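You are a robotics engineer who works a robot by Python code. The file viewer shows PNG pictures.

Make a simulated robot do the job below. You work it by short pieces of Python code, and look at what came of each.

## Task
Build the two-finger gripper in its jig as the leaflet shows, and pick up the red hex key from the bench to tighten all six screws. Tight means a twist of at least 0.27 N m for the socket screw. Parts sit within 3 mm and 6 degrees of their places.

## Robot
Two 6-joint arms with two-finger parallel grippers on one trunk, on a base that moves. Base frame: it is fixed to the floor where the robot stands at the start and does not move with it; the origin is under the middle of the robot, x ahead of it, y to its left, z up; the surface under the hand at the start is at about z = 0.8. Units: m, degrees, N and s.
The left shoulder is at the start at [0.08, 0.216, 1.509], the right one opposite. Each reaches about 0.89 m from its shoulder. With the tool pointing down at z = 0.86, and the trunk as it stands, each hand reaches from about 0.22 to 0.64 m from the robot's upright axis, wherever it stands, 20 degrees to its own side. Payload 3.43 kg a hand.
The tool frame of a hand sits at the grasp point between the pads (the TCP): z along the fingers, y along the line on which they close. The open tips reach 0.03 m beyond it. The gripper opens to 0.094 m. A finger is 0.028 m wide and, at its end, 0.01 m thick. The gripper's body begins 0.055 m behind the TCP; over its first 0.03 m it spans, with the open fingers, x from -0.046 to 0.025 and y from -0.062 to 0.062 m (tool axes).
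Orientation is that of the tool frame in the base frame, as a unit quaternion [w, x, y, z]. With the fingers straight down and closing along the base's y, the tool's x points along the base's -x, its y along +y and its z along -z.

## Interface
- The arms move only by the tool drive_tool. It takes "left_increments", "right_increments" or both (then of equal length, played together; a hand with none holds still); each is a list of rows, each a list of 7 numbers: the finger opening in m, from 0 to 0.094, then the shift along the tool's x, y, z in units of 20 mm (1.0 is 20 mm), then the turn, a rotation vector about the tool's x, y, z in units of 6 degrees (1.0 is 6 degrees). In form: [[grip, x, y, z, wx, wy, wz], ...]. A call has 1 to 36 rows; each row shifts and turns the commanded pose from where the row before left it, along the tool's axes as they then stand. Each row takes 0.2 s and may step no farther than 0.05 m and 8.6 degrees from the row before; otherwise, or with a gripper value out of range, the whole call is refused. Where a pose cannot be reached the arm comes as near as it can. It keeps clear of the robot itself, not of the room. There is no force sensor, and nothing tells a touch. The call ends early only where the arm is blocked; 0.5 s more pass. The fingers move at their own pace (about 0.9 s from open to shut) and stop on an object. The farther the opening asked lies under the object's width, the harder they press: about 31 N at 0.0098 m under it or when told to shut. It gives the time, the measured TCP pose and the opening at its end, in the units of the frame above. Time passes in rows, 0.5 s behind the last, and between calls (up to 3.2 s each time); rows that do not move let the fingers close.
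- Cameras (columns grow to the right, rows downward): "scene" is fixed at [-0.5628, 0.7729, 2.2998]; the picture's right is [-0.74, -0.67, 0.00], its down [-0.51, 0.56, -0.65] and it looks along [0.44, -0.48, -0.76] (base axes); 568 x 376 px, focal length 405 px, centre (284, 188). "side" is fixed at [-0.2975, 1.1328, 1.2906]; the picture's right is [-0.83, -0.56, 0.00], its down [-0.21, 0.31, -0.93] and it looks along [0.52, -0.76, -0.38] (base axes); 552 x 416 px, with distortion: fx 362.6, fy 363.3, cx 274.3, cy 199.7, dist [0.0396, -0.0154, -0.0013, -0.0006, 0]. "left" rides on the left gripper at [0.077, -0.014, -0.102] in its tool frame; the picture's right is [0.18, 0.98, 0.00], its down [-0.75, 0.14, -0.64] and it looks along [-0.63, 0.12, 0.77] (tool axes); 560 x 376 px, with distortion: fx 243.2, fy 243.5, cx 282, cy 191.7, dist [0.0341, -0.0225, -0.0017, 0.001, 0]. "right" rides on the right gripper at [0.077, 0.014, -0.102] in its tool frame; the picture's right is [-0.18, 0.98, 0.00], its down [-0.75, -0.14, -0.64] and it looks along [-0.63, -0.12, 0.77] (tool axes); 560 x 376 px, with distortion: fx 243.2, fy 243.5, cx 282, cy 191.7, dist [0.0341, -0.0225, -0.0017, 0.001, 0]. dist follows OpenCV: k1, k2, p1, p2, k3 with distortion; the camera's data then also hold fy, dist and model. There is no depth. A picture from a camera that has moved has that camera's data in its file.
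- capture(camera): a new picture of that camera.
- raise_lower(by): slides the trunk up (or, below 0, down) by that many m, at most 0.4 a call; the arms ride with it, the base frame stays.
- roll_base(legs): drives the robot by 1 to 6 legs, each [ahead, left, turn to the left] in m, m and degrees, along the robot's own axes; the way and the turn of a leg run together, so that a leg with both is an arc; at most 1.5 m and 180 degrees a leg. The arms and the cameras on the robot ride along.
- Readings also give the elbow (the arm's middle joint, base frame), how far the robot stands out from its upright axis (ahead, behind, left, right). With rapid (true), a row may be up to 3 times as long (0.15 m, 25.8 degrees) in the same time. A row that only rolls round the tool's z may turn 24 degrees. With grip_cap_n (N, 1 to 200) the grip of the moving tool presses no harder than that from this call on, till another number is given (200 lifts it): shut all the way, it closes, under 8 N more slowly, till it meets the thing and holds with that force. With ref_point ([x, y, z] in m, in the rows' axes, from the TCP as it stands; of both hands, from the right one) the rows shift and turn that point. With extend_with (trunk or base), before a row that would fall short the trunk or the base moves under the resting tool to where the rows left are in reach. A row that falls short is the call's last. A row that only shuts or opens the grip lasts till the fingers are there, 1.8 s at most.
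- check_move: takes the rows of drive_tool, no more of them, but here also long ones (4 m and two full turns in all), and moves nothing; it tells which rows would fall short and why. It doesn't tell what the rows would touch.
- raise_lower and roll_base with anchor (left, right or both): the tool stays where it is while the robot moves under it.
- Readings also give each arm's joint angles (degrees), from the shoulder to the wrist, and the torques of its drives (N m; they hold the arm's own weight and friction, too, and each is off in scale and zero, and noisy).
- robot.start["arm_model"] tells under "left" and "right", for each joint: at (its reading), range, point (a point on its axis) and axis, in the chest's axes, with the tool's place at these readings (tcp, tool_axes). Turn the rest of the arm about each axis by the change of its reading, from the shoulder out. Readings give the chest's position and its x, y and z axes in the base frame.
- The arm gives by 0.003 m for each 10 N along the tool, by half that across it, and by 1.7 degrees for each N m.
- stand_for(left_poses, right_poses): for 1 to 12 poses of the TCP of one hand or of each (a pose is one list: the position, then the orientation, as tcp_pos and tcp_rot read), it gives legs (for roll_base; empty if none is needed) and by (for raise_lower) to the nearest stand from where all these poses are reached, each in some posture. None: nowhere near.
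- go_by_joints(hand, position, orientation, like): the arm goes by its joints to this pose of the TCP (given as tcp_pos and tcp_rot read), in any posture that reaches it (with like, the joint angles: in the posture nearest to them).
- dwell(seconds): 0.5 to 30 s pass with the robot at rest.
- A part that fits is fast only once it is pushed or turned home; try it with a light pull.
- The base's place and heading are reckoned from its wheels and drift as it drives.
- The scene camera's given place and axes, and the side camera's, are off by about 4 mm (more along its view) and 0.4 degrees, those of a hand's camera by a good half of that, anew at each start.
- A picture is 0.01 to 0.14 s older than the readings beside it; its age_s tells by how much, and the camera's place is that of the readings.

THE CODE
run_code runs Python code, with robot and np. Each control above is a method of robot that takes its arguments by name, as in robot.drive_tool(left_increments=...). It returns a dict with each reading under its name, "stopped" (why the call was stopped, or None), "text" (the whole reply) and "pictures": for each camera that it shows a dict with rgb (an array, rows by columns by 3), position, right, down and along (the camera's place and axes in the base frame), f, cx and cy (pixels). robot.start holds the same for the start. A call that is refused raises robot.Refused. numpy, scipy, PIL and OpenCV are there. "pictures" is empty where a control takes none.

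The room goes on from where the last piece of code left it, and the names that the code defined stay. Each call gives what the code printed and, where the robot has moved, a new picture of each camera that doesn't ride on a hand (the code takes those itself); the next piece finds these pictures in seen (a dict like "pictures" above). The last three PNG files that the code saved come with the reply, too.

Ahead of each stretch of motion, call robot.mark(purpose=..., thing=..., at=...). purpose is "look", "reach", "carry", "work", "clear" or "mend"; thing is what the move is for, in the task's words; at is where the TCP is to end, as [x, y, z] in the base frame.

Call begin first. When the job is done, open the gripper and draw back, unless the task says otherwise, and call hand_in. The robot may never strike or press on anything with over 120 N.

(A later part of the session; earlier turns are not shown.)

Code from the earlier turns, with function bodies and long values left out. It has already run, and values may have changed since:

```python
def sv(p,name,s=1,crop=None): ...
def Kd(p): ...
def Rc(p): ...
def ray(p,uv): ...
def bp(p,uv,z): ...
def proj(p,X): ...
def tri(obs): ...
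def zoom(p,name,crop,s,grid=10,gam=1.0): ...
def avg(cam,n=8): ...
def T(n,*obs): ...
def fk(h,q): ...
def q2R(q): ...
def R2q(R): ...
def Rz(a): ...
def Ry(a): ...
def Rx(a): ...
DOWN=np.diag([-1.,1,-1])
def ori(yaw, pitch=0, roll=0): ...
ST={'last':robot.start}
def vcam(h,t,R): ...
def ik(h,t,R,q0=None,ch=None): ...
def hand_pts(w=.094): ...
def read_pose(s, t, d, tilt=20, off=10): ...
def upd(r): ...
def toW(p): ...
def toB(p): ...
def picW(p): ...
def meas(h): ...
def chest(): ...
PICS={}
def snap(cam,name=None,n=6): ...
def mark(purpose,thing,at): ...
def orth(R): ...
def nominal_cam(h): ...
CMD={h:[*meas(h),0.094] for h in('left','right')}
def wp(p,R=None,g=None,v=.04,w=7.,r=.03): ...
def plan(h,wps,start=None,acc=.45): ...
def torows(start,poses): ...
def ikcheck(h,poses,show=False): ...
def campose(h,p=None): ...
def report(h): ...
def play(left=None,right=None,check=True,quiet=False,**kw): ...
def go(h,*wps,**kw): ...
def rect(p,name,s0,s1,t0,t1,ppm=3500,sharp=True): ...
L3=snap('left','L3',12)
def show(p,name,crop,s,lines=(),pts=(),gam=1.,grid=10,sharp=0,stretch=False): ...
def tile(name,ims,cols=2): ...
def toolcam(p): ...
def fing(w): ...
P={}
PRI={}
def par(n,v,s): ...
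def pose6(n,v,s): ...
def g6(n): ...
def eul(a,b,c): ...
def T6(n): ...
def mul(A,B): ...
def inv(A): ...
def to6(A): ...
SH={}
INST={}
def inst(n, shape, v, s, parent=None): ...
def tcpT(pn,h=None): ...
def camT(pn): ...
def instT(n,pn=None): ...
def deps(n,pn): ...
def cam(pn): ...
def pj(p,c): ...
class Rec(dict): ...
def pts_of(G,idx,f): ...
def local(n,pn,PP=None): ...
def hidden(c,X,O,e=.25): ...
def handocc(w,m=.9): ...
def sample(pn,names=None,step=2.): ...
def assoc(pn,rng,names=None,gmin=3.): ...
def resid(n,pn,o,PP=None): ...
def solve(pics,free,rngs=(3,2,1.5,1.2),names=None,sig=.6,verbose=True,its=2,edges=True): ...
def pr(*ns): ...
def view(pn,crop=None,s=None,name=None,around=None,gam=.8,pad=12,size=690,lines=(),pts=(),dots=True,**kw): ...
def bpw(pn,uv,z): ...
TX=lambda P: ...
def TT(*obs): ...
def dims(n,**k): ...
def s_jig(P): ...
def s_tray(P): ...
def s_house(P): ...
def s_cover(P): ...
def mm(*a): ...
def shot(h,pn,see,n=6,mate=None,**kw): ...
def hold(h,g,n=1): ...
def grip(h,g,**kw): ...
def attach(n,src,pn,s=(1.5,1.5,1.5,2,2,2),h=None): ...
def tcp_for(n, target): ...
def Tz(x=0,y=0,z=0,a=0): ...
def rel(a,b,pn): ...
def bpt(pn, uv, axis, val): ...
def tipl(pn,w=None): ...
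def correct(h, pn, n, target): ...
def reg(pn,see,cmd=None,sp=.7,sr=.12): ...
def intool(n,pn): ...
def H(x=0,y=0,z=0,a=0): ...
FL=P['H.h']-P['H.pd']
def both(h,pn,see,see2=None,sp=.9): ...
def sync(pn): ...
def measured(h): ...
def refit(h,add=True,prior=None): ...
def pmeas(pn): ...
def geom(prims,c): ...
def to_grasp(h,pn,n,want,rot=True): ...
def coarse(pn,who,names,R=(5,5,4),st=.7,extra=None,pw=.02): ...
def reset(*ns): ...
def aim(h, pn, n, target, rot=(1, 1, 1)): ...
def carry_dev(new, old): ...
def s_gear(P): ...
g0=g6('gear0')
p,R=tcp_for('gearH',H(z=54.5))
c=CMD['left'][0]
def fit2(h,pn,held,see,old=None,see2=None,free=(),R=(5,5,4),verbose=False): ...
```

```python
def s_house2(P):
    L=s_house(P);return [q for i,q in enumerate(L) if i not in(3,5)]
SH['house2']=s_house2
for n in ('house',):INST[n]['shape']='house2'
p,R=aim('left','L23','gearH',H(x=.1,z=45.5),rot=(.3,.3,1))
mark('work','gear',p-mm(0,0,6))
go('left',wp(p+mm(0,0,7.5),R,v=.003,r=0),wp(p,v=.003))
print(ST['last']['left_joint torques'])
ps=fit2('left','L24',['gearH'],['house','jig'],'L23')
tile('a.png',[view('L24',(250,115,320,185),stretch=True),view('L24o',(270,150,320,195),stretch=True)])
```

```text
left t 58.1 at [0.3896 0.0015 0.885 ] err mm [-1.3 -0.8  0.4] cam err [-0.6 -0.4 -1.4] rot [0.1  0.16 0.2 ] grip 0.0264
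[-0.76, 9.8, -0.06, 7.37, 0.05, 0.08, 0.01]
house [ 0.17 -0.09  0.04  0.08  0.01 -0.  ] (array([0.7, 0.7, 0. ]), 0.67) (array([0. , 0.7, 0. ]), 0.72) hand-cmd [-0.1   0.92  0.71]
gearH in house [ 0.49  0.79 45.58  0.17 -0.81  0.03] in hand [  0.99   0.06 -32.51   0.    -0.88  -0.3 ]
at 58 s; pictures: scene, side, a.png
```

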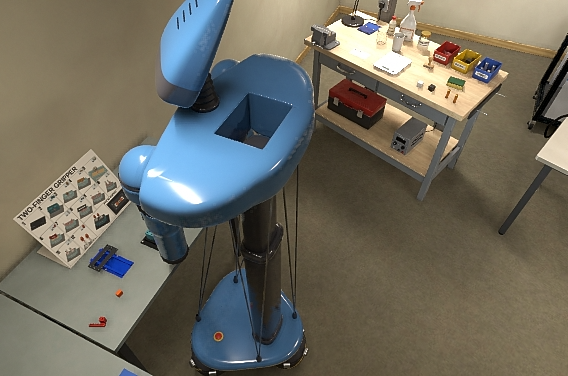

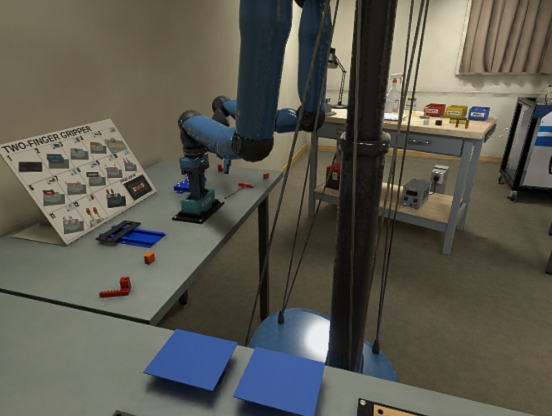

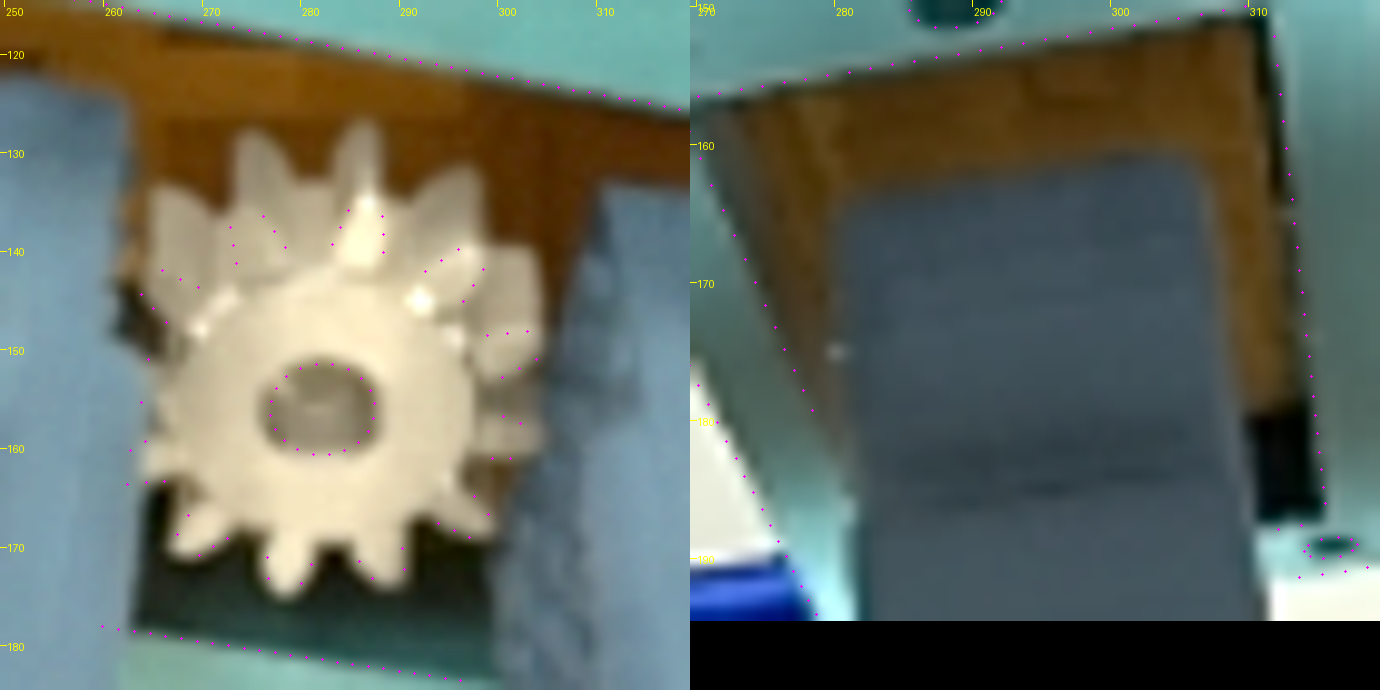

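```python
c=CMD['left'][0]+mm(-.3,-.55,0)
mark('work','gear',c-mm(0,0,6))
go('left',wp(c-mm(0,0,12),v=.003))
print(ST['last']['left_joint torques'])
ps=fit2('left','L25',['gearH'],['house','jig'])
tile('a.png',[view('L25',(250,115,320,185),stretch=True),view('L25o',(270,150,320,195),stretch=True)])
```

```text
left t 59.3 at [0.3914 0.003  0.8815] err mm [0.7 1.2 8.9] cam err [-0.1  0.2  7.1] rot [ 0.03 -0.22  0.21] grip 0.0264
[-2.4, 3.84, -0.12, 1.34, 0.74, 0.93, 0.02]
house [ 0.16 -0.23  0.07  0.05  0.01 -0.  ] (array([0. , 0.7, 0.7]), 0.66) (array([ 0. ,  1.4, -0.7]), 0.73) hand-cmd [0.24 1.29 9.03]
gearH in house [ 0.79  0.84 41.85  0.41 -0.99 -0.01] in hand [  1.04   0.16 -32.53   0.19  -0.7   -0.31]
at 59 s; pictures: scene, side, a.png
```

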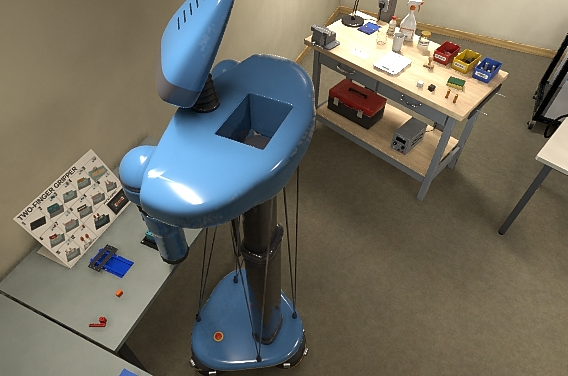

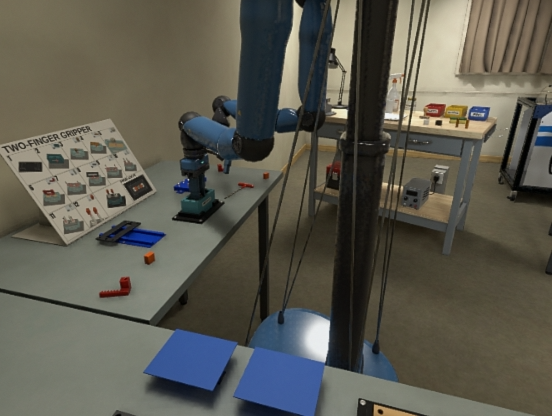

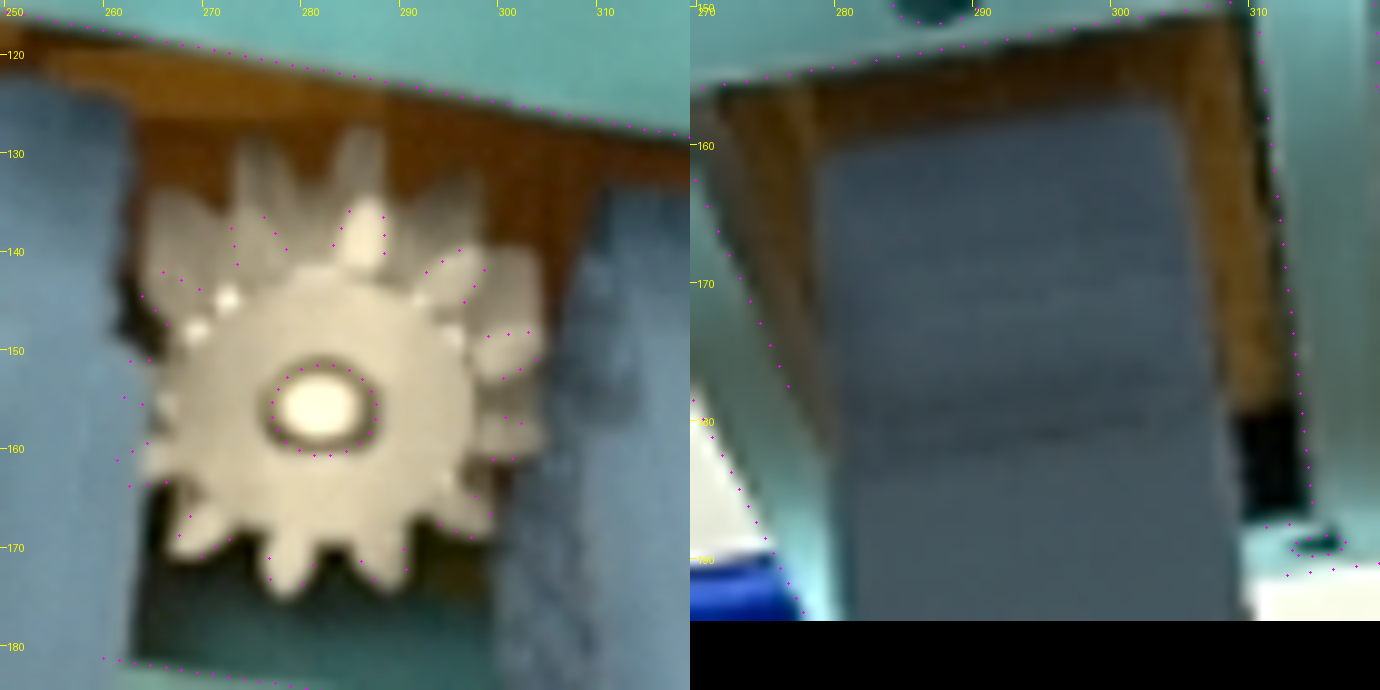

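```python
print(bpt('L23',[(286.8,135.0),(286,126.3)],0,-13.1))
print(bpt('L23',[(278,174.5)],0,15.0))
# plate height from the pictures before the gear went on
P['B.r']=3.4
solve(['L20','L20o'],['L20','L20o','brown','house'],rngs=(1.5,1.2),verbose=False);pr('brown');print(FL)
tile('a.png',[view('L20',(235,170,310,215),stretch=True),view('L20o',(275,160,320,195),stretch=True),view('L20o',(275,160,320,195),stretch=True,dots=False),view('L25',(200,140,280,190),stretch=True)])
rect(L3,'b.png',.325,.415,.18,.27,12000)
```

```text
[[-13.1      0.0124 -23.2605]
 [-13.1     -0.3095 -34.0211]]
[[ 15.       0.0792 -24.2957]]
brown x=-0.14(0.12) y=0.01(0.25) z=40.42(0.20) a=0.12(0.22) b=-0.48(0.83) c=0.25(0.35)
37.92731767258881
at 59 s; pictures: a.png, b.png
```

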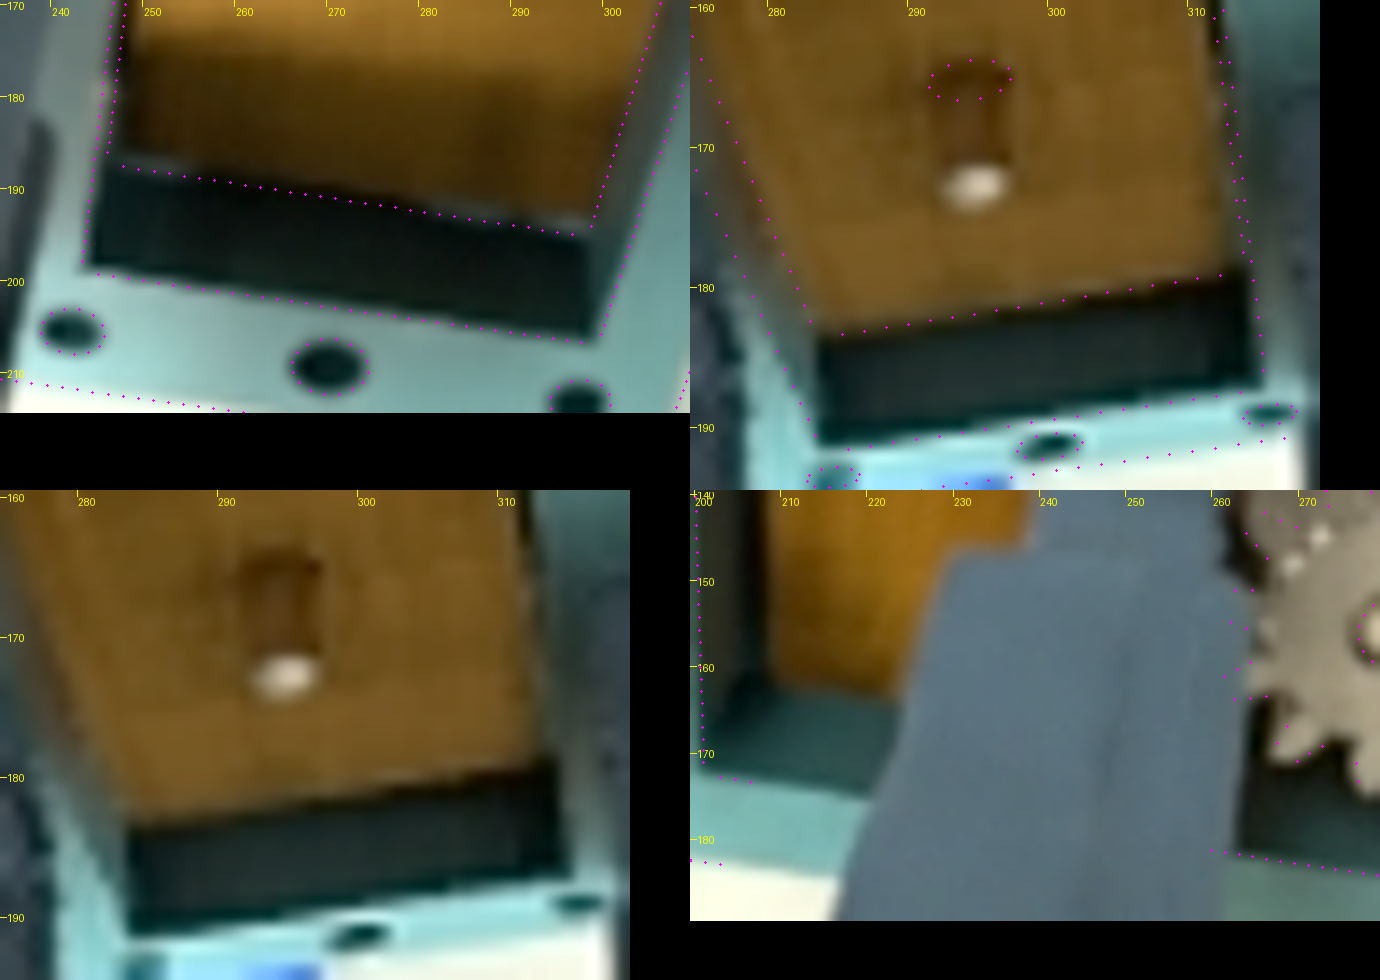

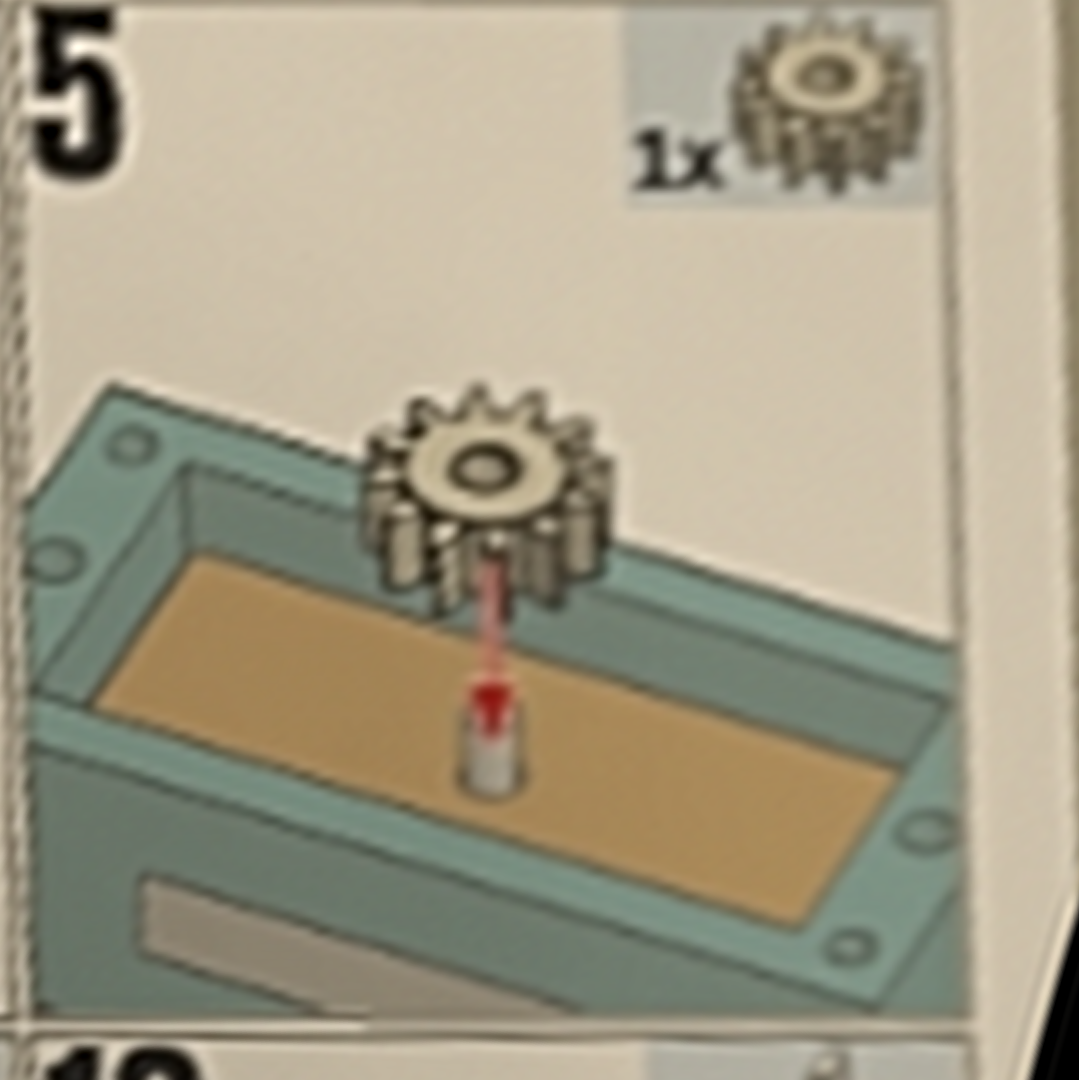

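```python
P['G.t']=10;PRI['G.t']=(10,.1);P['gearH.z']-=1.1;PRI['gearH.z']=(-33.7,.4)
cs=CMD['left'][0]+mm(.4,.5,8.3)
mark('work','gear',cs+mm(0,0,3))
go('left',wp(cs+mm(0,0,3.5),v=.005))
print(ST['last']['left_joint torques'])
ps=fit2('left','L26',['gearH'],['house','jig'])
tile('a.png',[view('L26',(250,115,320,185),stretch=True,dots=False),view('L26o',(270,150,320,195),stretch=True),view('L25',(250,115,320,185),stretch=True,dots=False),view('L25o',(270,150,320,195),stretch=True)])
```

```text
left t 60.4 at [0.3909 0.0032 0.8856] err mm [-0.2  0.9  1.2] cam err [-0.4 -0.1 -1. ] rot [-0.08  0.07  0.12] grip 0.0264
[-0.4, 9.94, 0.05, 6.9, -0.2, -0.11, -0.01]
house [ 0.18 -0.09  0.05  0.08  0.   -0.  ] (array([0.7, 1.4, 0. ]), 0.67) (array([ 0.7,  0.7, -0.7]), 0.72) hand-cmd [-0.07  1.37  0.94]
gearH in house [ 0.62  1.15 44.64  0.12 -0.73  0.08] in hand [  0.98   0.06 -33.46  -0.01  -0.75  -0.17]
at 60 s; pictures: scene, side, a.png
```

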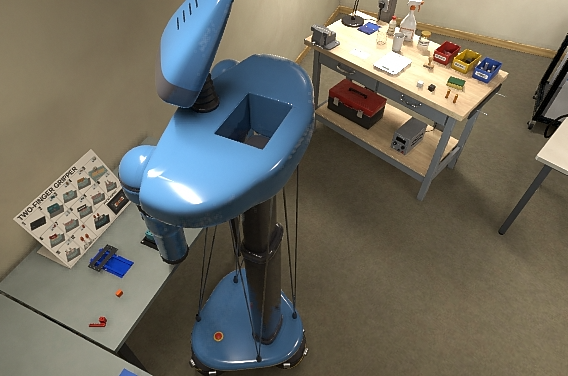

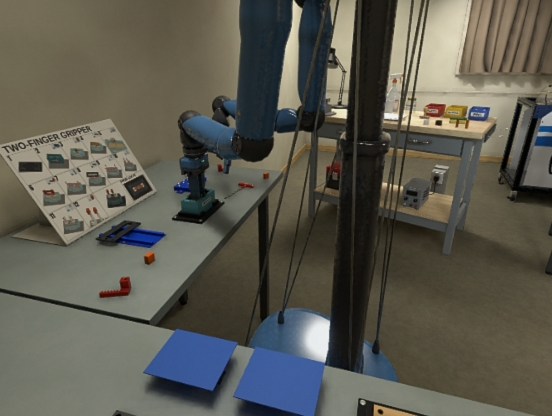

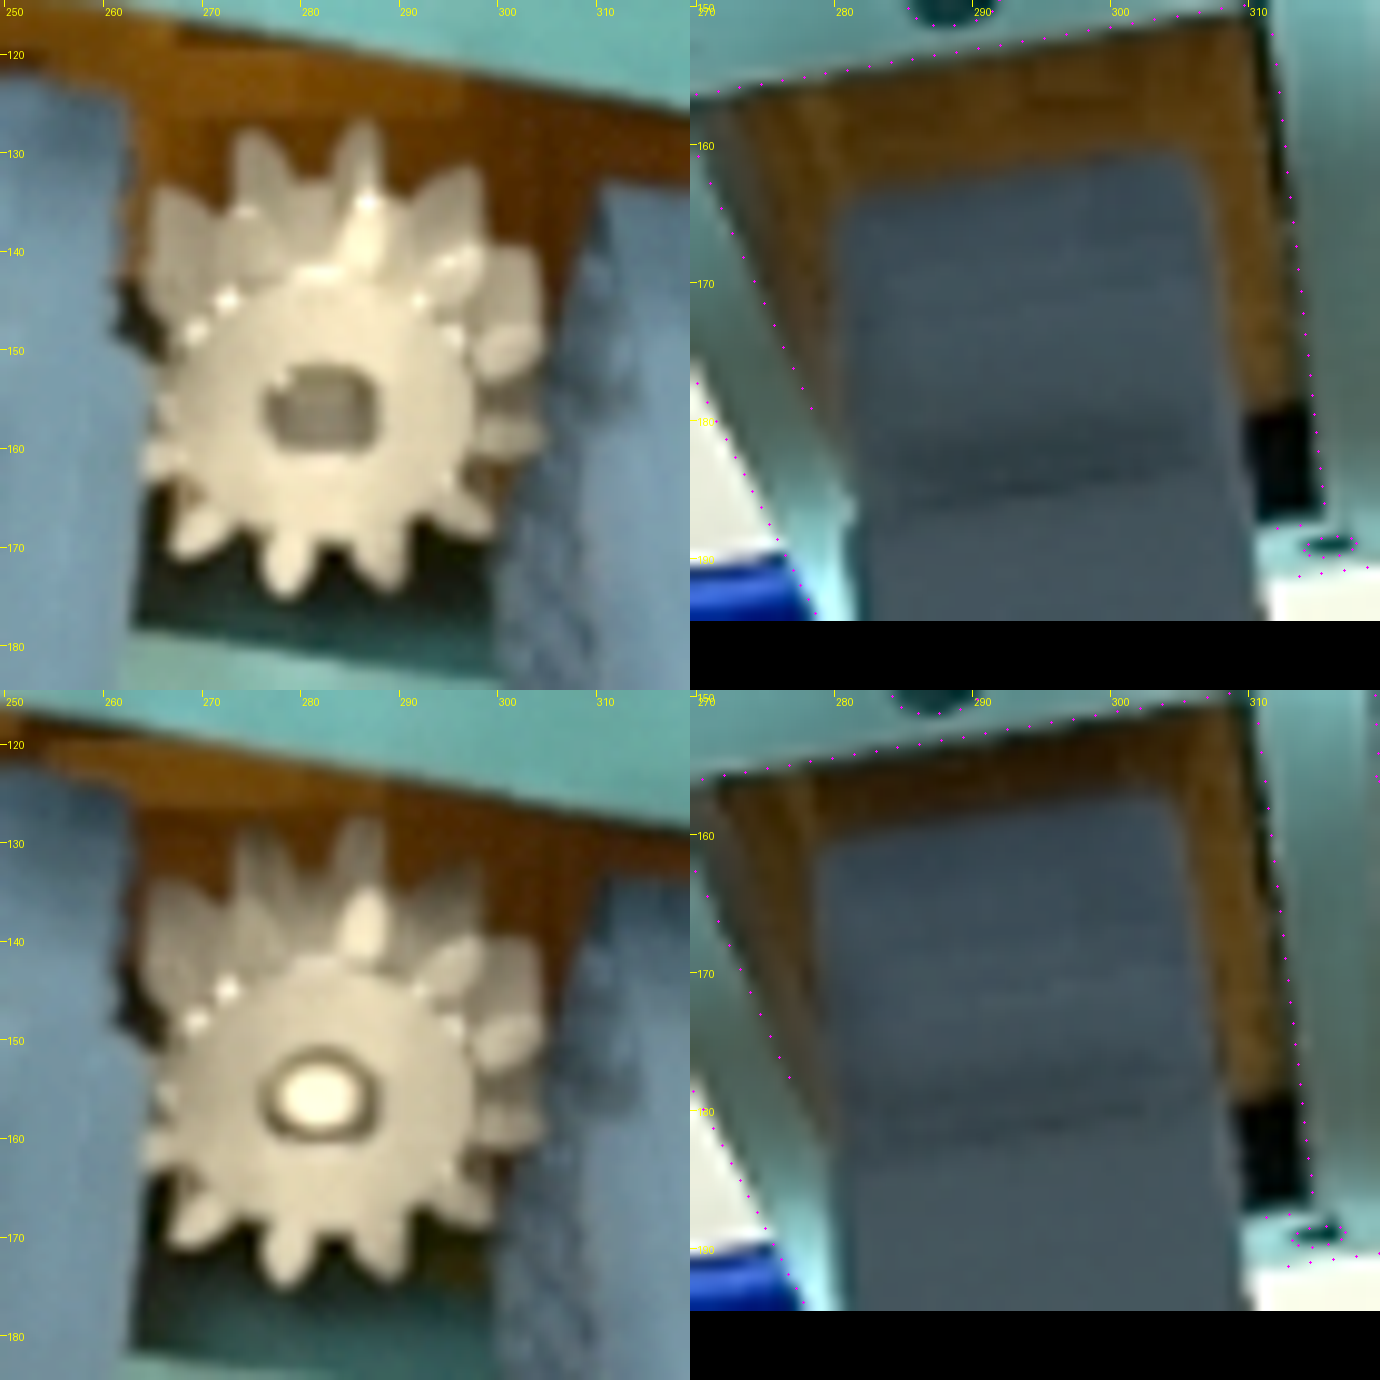

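```python
c=CMD['left'][0]+mm(-.5,-.9,0);cs=c-mm(0,0,4)
mark('work','gear',cs)
go('left',wp(c-mm(0,0,3),v=.003,r=0),wp(cs-mm(0,0,14),v=.004))
print(ST['last']['left_joint torques'])
ps=fit2('left','L27',['gearH'],['house','jig'])
tile('a.png',[view('L27',(250,115,320,185),stretch=True,dots=False),view('L27o',(270,150,320,195),stretch=True)])
```

```text
left t 61.9 at [0.3912 0.0022 0.8782] err mm [ 0.7  0.8 11.8] cam err [ 0.6  0.2 10.3] rot [-0.11 -0.39  0.11] grip 0.0264
[-1.22, 1.15, 0.03, -1.19, 0.47, 0.81, -0.04]
house [ 0.17 -0.09  0.07  0.06  0.01 -0.  ] (array([0. , 0.7, 0.7]), 0.66) (array([0. , 0.7, 0. ]), 0.72) hand-cmd [ 0.43  1.26 11.7 ]
gearH in house [ 1.1   0.33 37.33  0.05  0.26 -0.02] in hand [  1.21   0.28 -33.53  -0.17   0.65  -0.2 ]
at 62 s; pictures: scene, side, a.png
```

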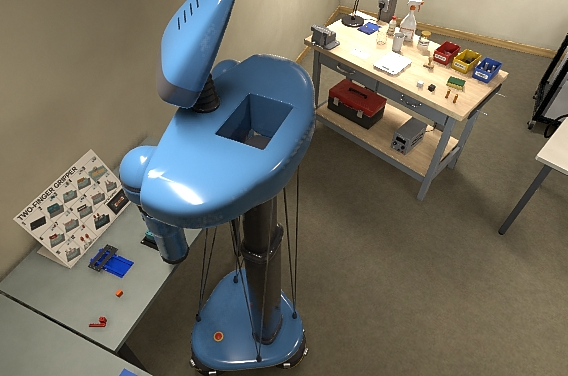

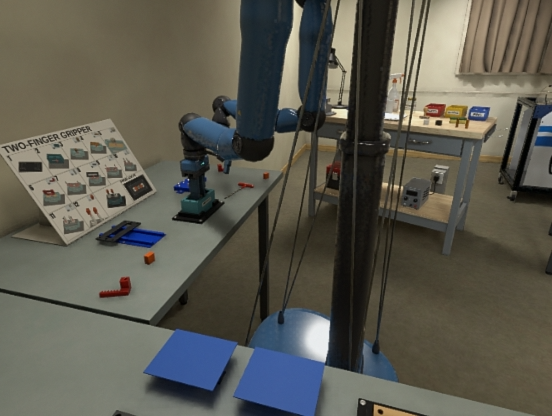

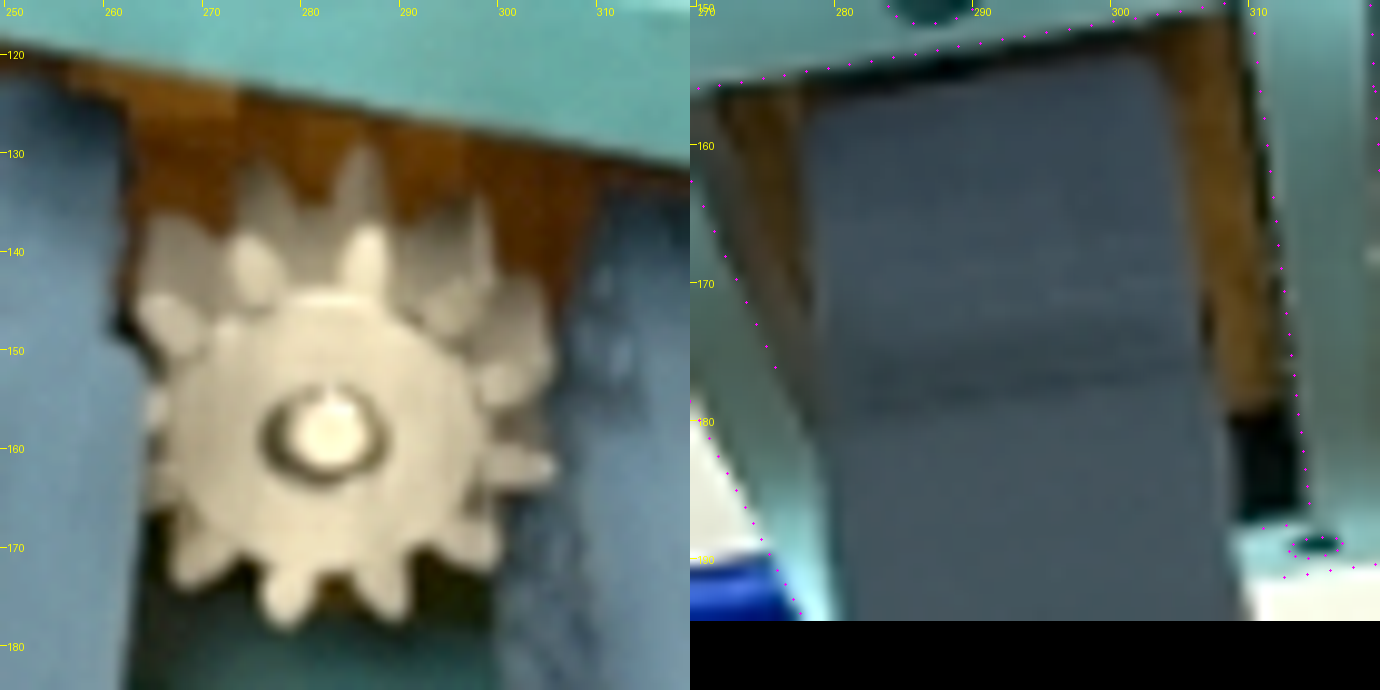

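```python
c=CMD['left'][0]+mm(0,0,11+2.8)
mark('work','gear',c)
go('left',wp(c,v=.007))
P['gearH.z']=-30.4;PRI['gearH.z']=(-30.4,1)
ps=fit2('left','L28',['gearH'],['house','jig'])
tile('a.png',[view('L28',(250,115,320,185),stretch=True,dots=False),view('L28o',(270,150,320,195),stretch=True)])
```

```text
left t 63.0 at [0.3904 0.002  0.8816] err mm [-0.1  0.6  1.4] cam err [ 0.8 -0.5 -1.1] rot [0.05 0.05 0.09] grip 0.0264
house [ 0.19 -0.07  0.06  0.07  0.01 -0.  ] (array([ 0. ,  1.4, -0.7]), 0.66) (array([ 0.7,  0.7, -0.7]), 0.73) hand-cmd [-0.16  1.38  0.04]
gearH in house [-0.49  0.23 43.48  0.05 -0.82  0.34] in hand [  0.47   0.03 -29.51  -0.07  -0.85   0.  ]
at 63 s; pictures: scene, side, a.png
```

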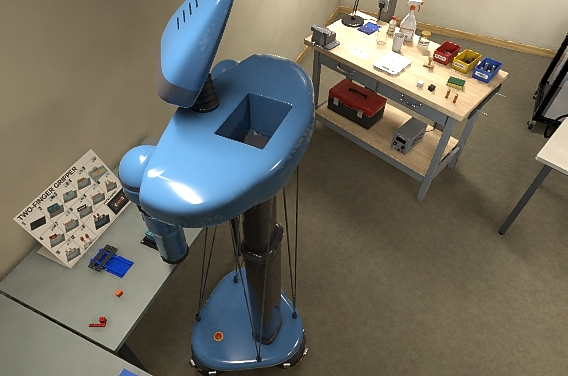

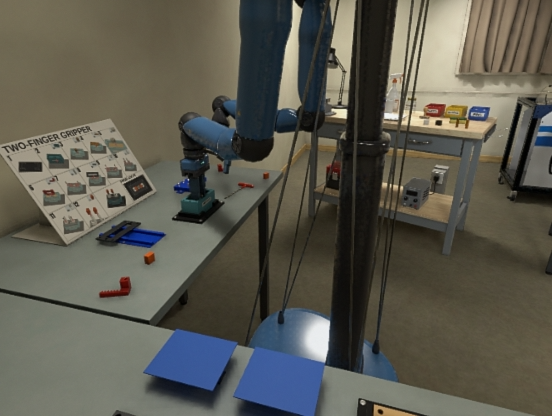

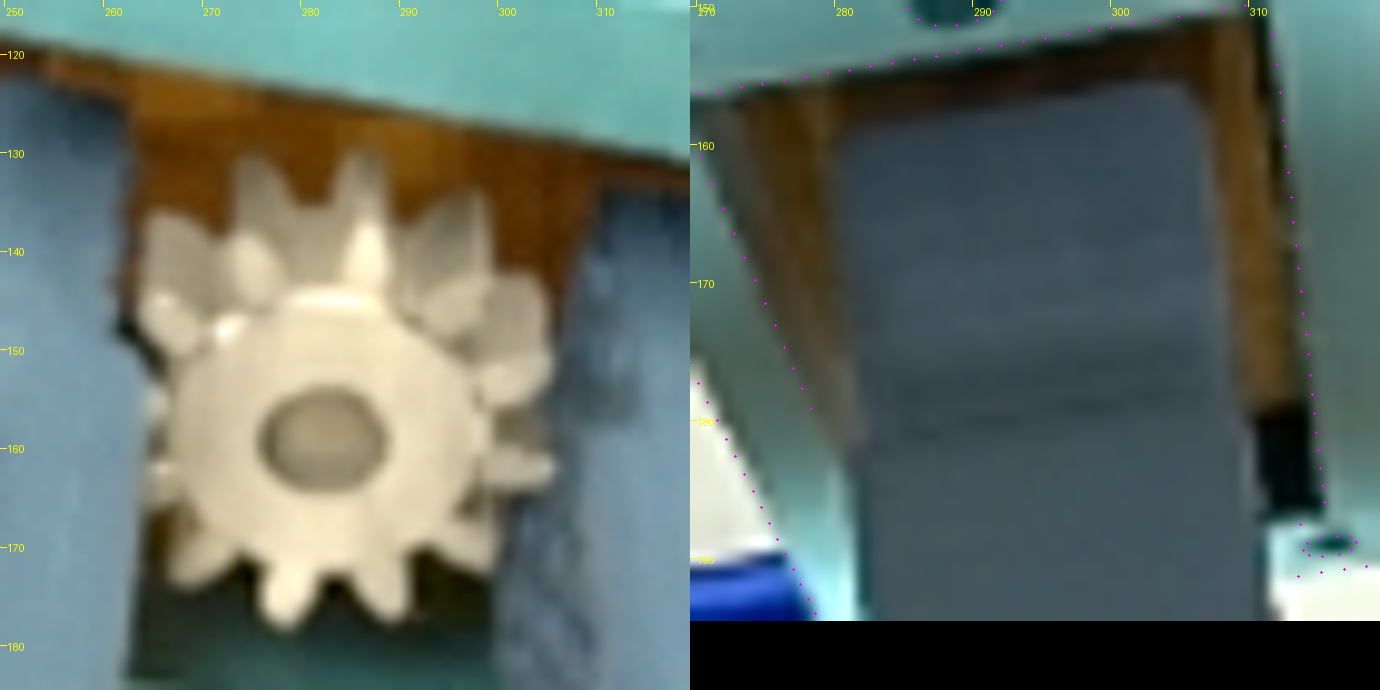

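```python
print(bpw('R3',[(67.5,84.3),(63.5,98),(44,19.3)],800).round(1))
for z in(824,828,832):print(z,bpw('R3',[(24,82.7),(44.5,94.8),(40.5,110),(20,99.3),(31,98.6)],z).round(1).tolist())
print(bpw('R3',[(33.7,21),(41,26),(20.7,81.5),(28,80)],811).round(1))
print(bpw('R3',[(46.5,35.5),(44.5,42),(43,49),(42,55.5),(40.3,62),(39,68.5),(39.5,75.5)],810).round(1))
print('left',bpw('L0',[(516.3,37.7),(516.3,50.2)],800).round(1),bpw('L0',[(533.3,41),(533,55.5),(547.7,35.5),(540.7,43.7)],828).round(1),bpw('L2',[(283,37),(276.5,38.5)],811).round(1))
```

```text
[[ 509.1 -400.7  800. ]
 [ 519.2 -413.3  800. ]
 [ 462.4 -384.5  800. ]]
824 [[497.8, -414.1, 824.0], [509.5, -404.8, 824.0], [520.1, -418.4, 824.0], [508.6, -428.7, 824.0], [510.0, -418.7, 824.0]]
828 [[497.4, -410.0, 828.0], [508.9, -400.8, 828.0], [519.2, -414.1, 828.0], [508.0, -424.2, 828.0], [509.4, -414.5, 828.0]]
832 [[497.0, -405.8, 832.0], [508.2, -396.8, 832.0], [518.4, -409.9, 832.0], [507.4, -419.8, 832.0], [508.7, -410.2, 832.0]]
[[ 462.2 -384.3  811. ]
 [ 466.3 -381.1  811. ]
 [ 497.7 -429.8  811. ]
 [ 497.9 -422.4  811. ]]
[[ 472.6 -382.3  810. ]
 [ 476.1 -387.2  810. ]
 [ 480.1 -392.2  810. ]
 [ 484.  -396.6  810. ]
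 [ 487.9 -401.7  810. ]
 [ 492.  -406.6  810. ]
 [ 496.9 -410.5  810. ]]
left [[341.1 420.9 800. ]
 [355.8 427.3 800. ]] [[339.9 420.4 828. ]
 [356.1 427.7 828. ]
 [335.4 435.1 828. ]
 [343.6 430.8 828. ]] [[381.5 469.1 811. ]
 [383.5 464.4 811. ]]
at 63 s; pictures: none, as the robot has not moved
```

```python
dims('K',a=(7.5,.7),y0=(-10,1.5),y1=(7,1.5),h=(28,1.5),b0=(14.3,1),b1=(19.7,1),ye=(-52.5,1.5),hb=(11,1),ht=(10,1),tx=(10,.7),t0=(-47.7,1),tw=(2.4,.4),tt=(.6,.3),r=(2.6,.4),hx=(0,.01))
def s_rack(P):
    g=lambda k:P['K.'+k];a,y0,y1,b0=g('a'),g('y0'),g('y1'),g('b0')
    L=[('box',-a,a,y0,y1,0,g('h')),('circ',0,0,g('h'),g('r')),('box',b0,g('b1'),g('ye'),y1,0,g('hb')),('occ',a-1,b0+1,y0,y1,0,g('ht'))]
    for i in range(6):
        y=g('t0')+i*6.2832;z=g('ht')
        L.append(('line',(b0,y-g('tw'),z),(g('tx'),y-g('tt'),z),(g('tx'),y+g('tt'),z),(b0,y+g('tw'),z)))
        L.append(('occ',g('tx')+.5,b0+1,y-1,y+1,0,z))
    return L
SH['rack']=s_rack
inst('rackR0','rack',[509.7,-414,800,-142,0,0],[3,3,.3,4,0,0]);inst('rackL0','rack',[343.6,430.8,800,-246,0,0],[3,3,.3,6,0,0])
PICS['R3']['see'].append('rackR0')
for n in('L0','L1','L2'):PICS[n]['see'].append('rackL0')
print(coarse('R3','rackR0',['rackR0'],R=(3,3,0),extra=4),coarse('L0','rackL0',['rackL0'],R=(3,3,0),extra=8))
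solve(['R3','L0','L1','L2'],['rackR0','rackL0','K'],rngs=(2,1.5,1.2),names=['rackR0','rackL0'])
tile('a.png',[view('R3',around='rackR0'),view('L0',around='rackL0'),view('L2',around='rackL0')])
```

```text
(array([0., 0., 0., 0.]), 0.75) (array([ 0. , -0.7,  0. ,  0. ]), 0.66)
{'R3:rackR0': (187, 0.26), 'L0:rackL0': (98, 0.48), 'L1:rackL0': (31, 0.3), 'L2:rackL0': (71, 0.36)}
rackR0 x=509.42(0.15) y=-413.09(0.36) z=800.13(0.29) a=-142.35(0.23)
rackL0 x=343.39(0.23) y=429.97(0.20) z=799.82(0.21) a=-246.05(0.30)
K a=7.62(0.07) y0=-10.50(0.25) y1=6.71(0.26) h=29.00(0.20) b0=14.68(0.19) b1=19.88(0.19) ye=-51.44(0.29) hb=11.07(0.24) ht=10.04(0.29) tx=10.19(0.58) t0=-47.28(0.27) tw=2.46(0.19) tt=0.51(0.24) r=2.67(0.15) hx=0.00(0.01)
at 63 s; pictures: a.png
```

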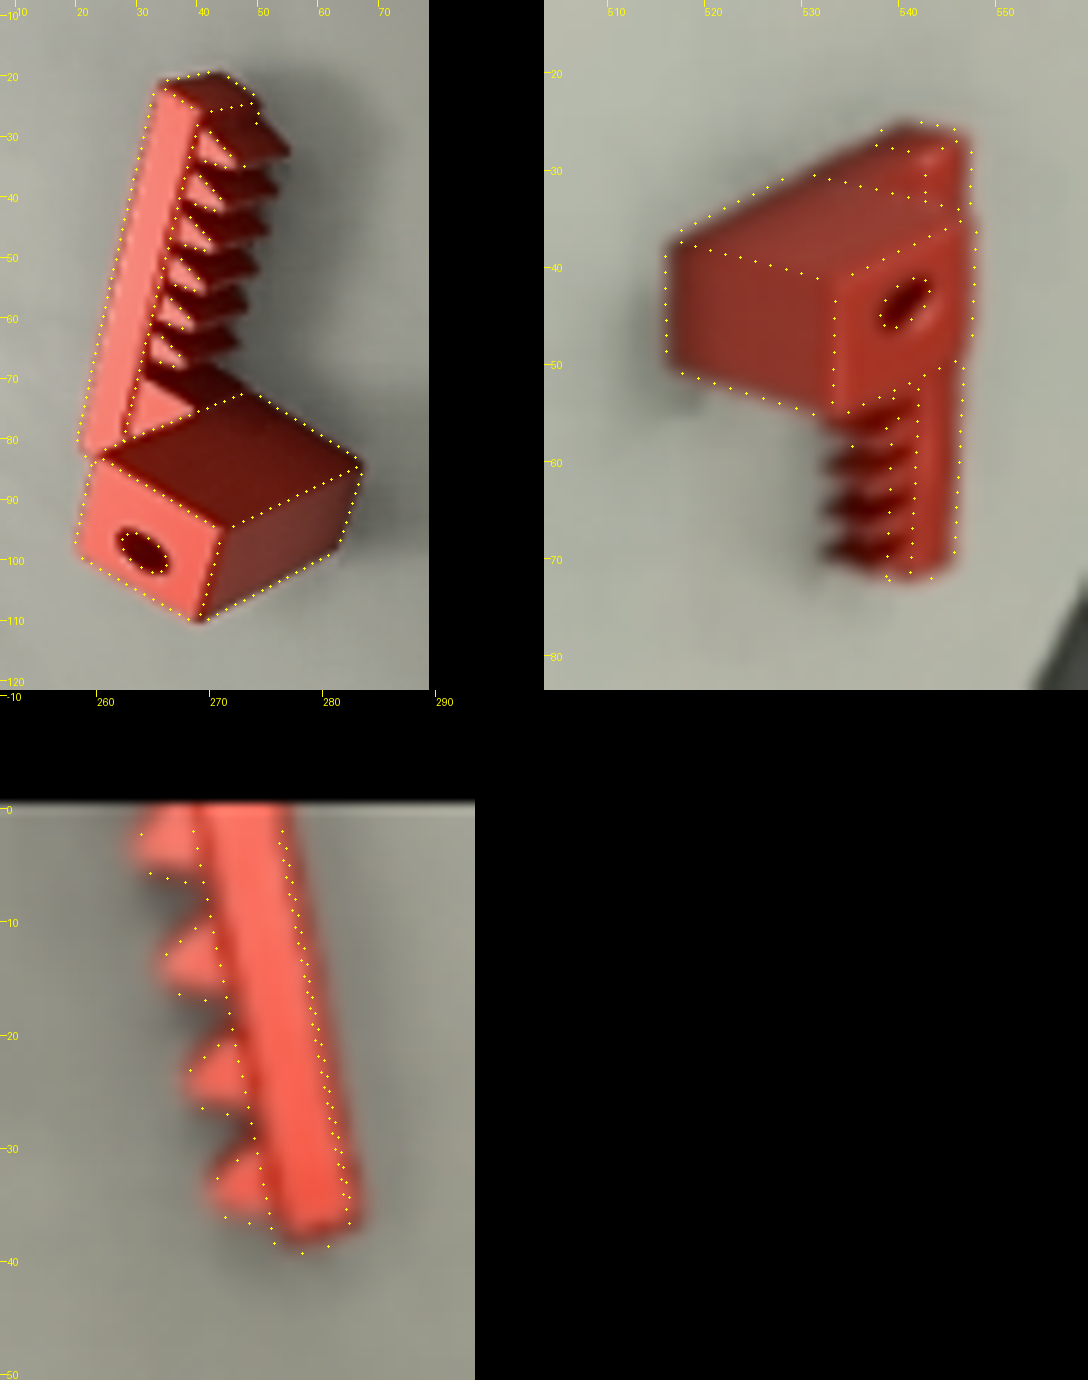

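```python
c=CMD['left'][0]+mm(.3,-.2,-2.3);R=CMD['left'][1]
mark('carry','gear',c)
play(left=[[c,R,.015],[c,R,.015],[c,R,.033]],quiet=True)
def K0(n,x=0,y=0,z=0,a=0): return mul(instT(n),Tz(x,y,z,a))
def toolat(T): return T[0]/1e3,T[1]@DOWN
p,R=toolat(K0('rackL0',0,-1.9,67,-90))
mark('reach','rack',p-mm(0,0,20))
go('left',wp(c+mm(0,0,30),r=.012,v=.025),wp(mm(380,80,912),r=.04),wp(p+mm(0,-15,22),R,.03,r=.02),wp(p,v=.015))
print(refit('left'))
inst('gear','gear',[0,0,40.5,0,0,0],[.6,.6,.5,5,0,0],'house')
shot('right','R29',['house','jig','gear']);solve(['R29'],['R29','house'],rngs=(2,),names=['house','jig'],verbose=False);solve(['R29'],['R29','house','gear'],rngs=(1.5,1.2))
shot('left','L29',['rackL0'],sp=1.5);print(coarse('L29','L29',['rackL0'],R=(5,5,1)))
solve(['L29','R3','L0','L1','L2'],['L29','rackR0','rackL0','K'],rngs=(2,1.5,1.2),names=['rackR0','rackL0']);print(intool('rackL0','L29'))
tile('a.png',[view('L29',around='rackL0',pad=20),view('R29',around='gear',pad=10)])
```

```text
left t 67.6 at [0.3438 0.4318 0.868 ] err mm [-1.4  1.1  1.2] cam err [-2.   0.5  1.4] rot [-0.01  0.25 -0.1 ] grip 0.0304
[-0.36  0.09  0.44  0.04  0.04  0.03]
{'R29:house': (202, 0.25), 'R29:jig': (356, 0.29), 'R29:gear': (11, 0.23)}
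R29 x=0.51(0.24) y=0.07(0.21) z=-0.27(0.25) a=-0.02(0.07) b=-0.00(0.09) c=0.01(0.08)
house x=0.27(0.14) y=0.20(0.24) z=0.01(0.09) a=0.02(0.13) b=-0.00(0.02) c=-0.00(0.02)
gear x=-0.25(0.33) y=0.14(0.53) z=40.68(0.32) a=0.38(3.04)
(array([-0.7, -0.7,  0.7]), 0.6)
{'L29:rackL0': (141, 0.31), 'R3:rackR0': (183, 0.33), 'L0:rackL0': (100, 0.42), 'L1:rackL0': (28, 0.36), 'L2:rackL0': (73, 0.35)}
L29 x=-1.18(0.33) y=-1.05(0.29) z=1.44(0.67) a=0.02(0.11) b=0.04(0.11) c=0.01(0.11)
rackR0 x=509.38(0.11) y=-413.04(0.32) z=800.21(0.29) a=-142.18(0.22)
rackL0 x=343.18(0.16) y=429.99(0.15) z=799.78(0.20) a=-245.88(0.21)
K a=7.69(0.06) y0=-10.45(0.17) y1=6.68(0.16) h=28.89(0.18) b0=14.45(0.15) b1=19.68(0.14) ye=-51.42(0.21) hb=11.01(0.21) ht=10.23(0.22) tx=10.23(0.57) t0=-47.42(0.17) tw=2.43(0.19) tt=0.49(0.24) r=2.76(0.10) hx=0.00(0.01)
[  0.4934  -0.457  -69.3722  90.3058   0.1213  -0.2622]
at 68 s; pictures: scene, side, a.png
```

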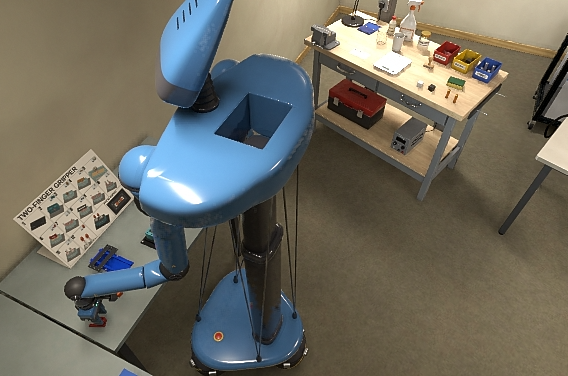

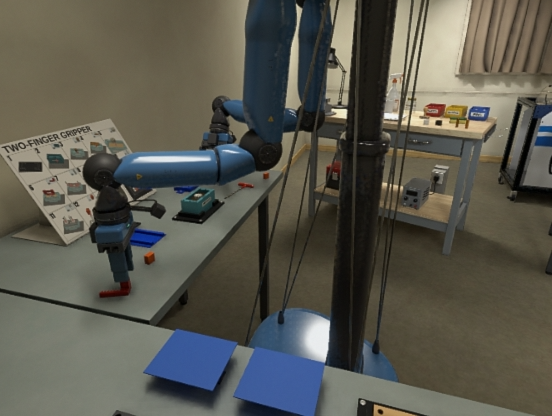

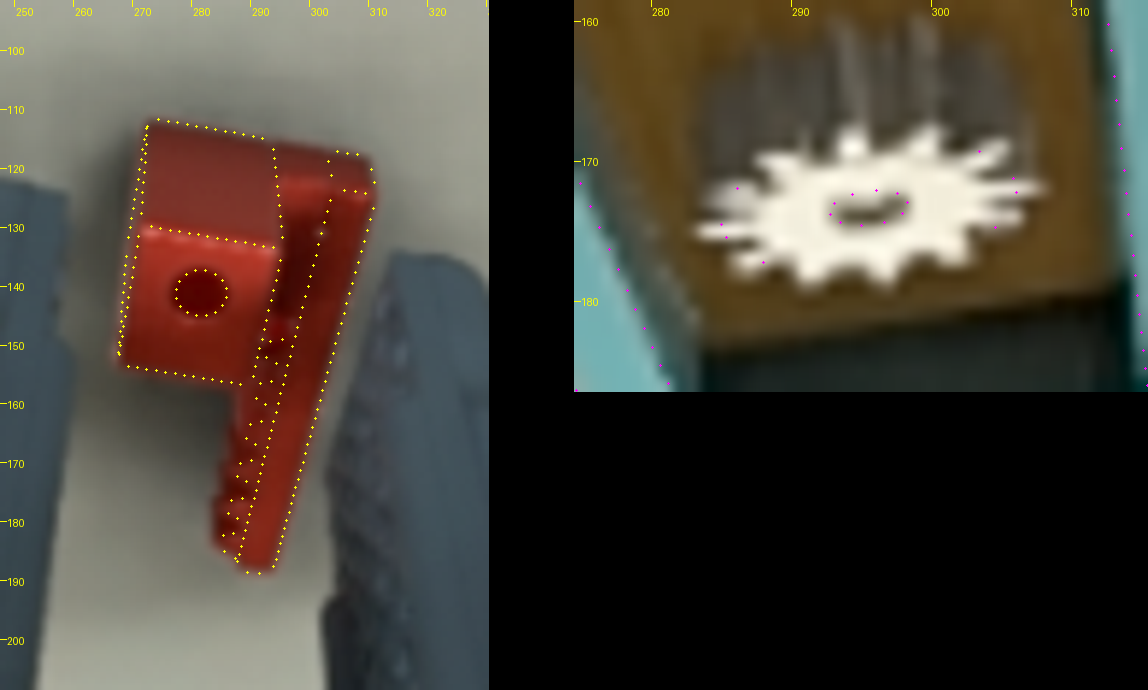

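```python
p,R=to_grasp('left','L29','rackL0',Tz(-1.9,0,-47,90))
go('left',wp(p,R,v=.012),quiet=True)
grip('left',.004)
shot('left','L30',['rackLH'])
inst('rackLH','rack',[-1.9,0,-47,90,0,0],[1,.4,.8,1,1,1],'left')
solve(['L30'],['rackLH'],rngs=(2,1.5))
view('L30',around='rackLH',name='a.png',pad=20)
```

```text
left t 69.3 at [0.3463 0.4319 0.8465] err mm [-0.5  0.5  1.6] cam err [-0.1 -0.4 -0.3] rot [0.13 0.01 0.05] grip 0.0154
{'L30:rackLH': (55, 0.69)}
rackLH x=-3.11(0.29) y=0.24(0.17) z=-46.69(0.56) a=90.04(0.56) b=-0.50(0.56) c=1.44(0.31)
at 69 s; pictures: scene, side, a.png
```

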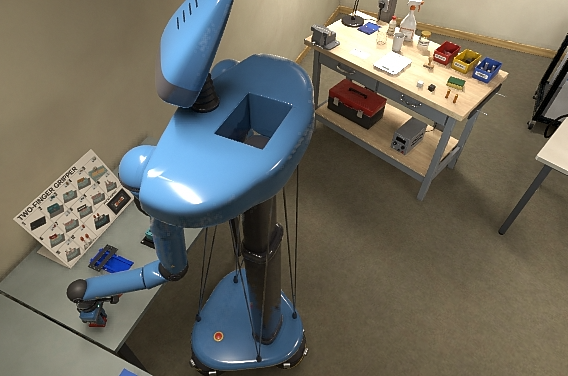

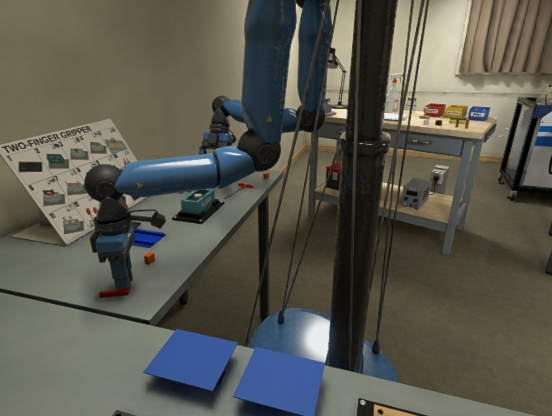

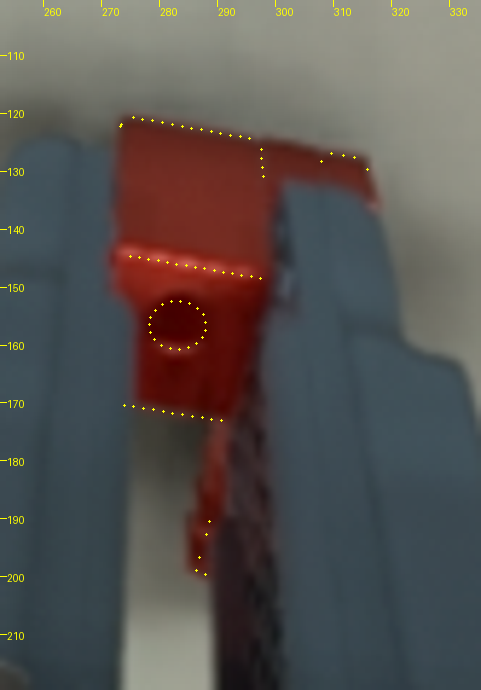

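```python
inst('rackLH','rack',[-2.5,0.1,-46.7,90,0,0],[1,.4,.8,.7,.5,.5],'left')
p,R=tcp_for('rackLH',H(.3,32,55));c=CMD['left'][0]
mark('carry','rack',p)
go('left',wp(c+mm(0,-5,55),r=.03),wp(p+mm(-4,50,14),R,r=.03),wp(p,v=.02))
print(refit('left'))
ps=fit2('left','L31',['rackLH'],['house','jig','gear'],verbose=False)
def gtips(n='gear'):
    T=instT(n);return [(T[0]+T[1]@[14*np.cos(a),14*np.sin(a),10])/1e3 for a in np.arange(12)*np.pi/6]
tile('a.png',[view('L31',around='rackLH',pad=25,pts=gtips()),view('L31o',around=['rackLH','gear'],pad=10,pts=gtips()),view('L31',around='house'),view('R29',around='gear',pad=10,pts=gtips())])
```

```text
left t 74.1 at [0.3936 0.0319 0.9088] err mm [ 2.  -0.6 -0.1] cam err [ 1.2 -2.7 -0.5] rot [-0.03 -0.28  0.07] grip 0.0153
[ 0.18 -0.13 -0.05  0.01 -0.03  0.02]
house [0.23 0.1  0.03 0.03 0.   0.  ] (array([ 0.7,  1.4, -0.7]), 0.68) (array([ 0.7,  0.7, -0.7]), 0.76) hand-cmd [ 1.25  1.02 -0.  ]
rackLH in house [ 2.   34.03 55.53 -0.02 -0.6   0.35] in hand [ -3.61   0.04 -46.09  89.89  -0.25   0.45]
at 74 s; pictures: scene, side, a.png
```

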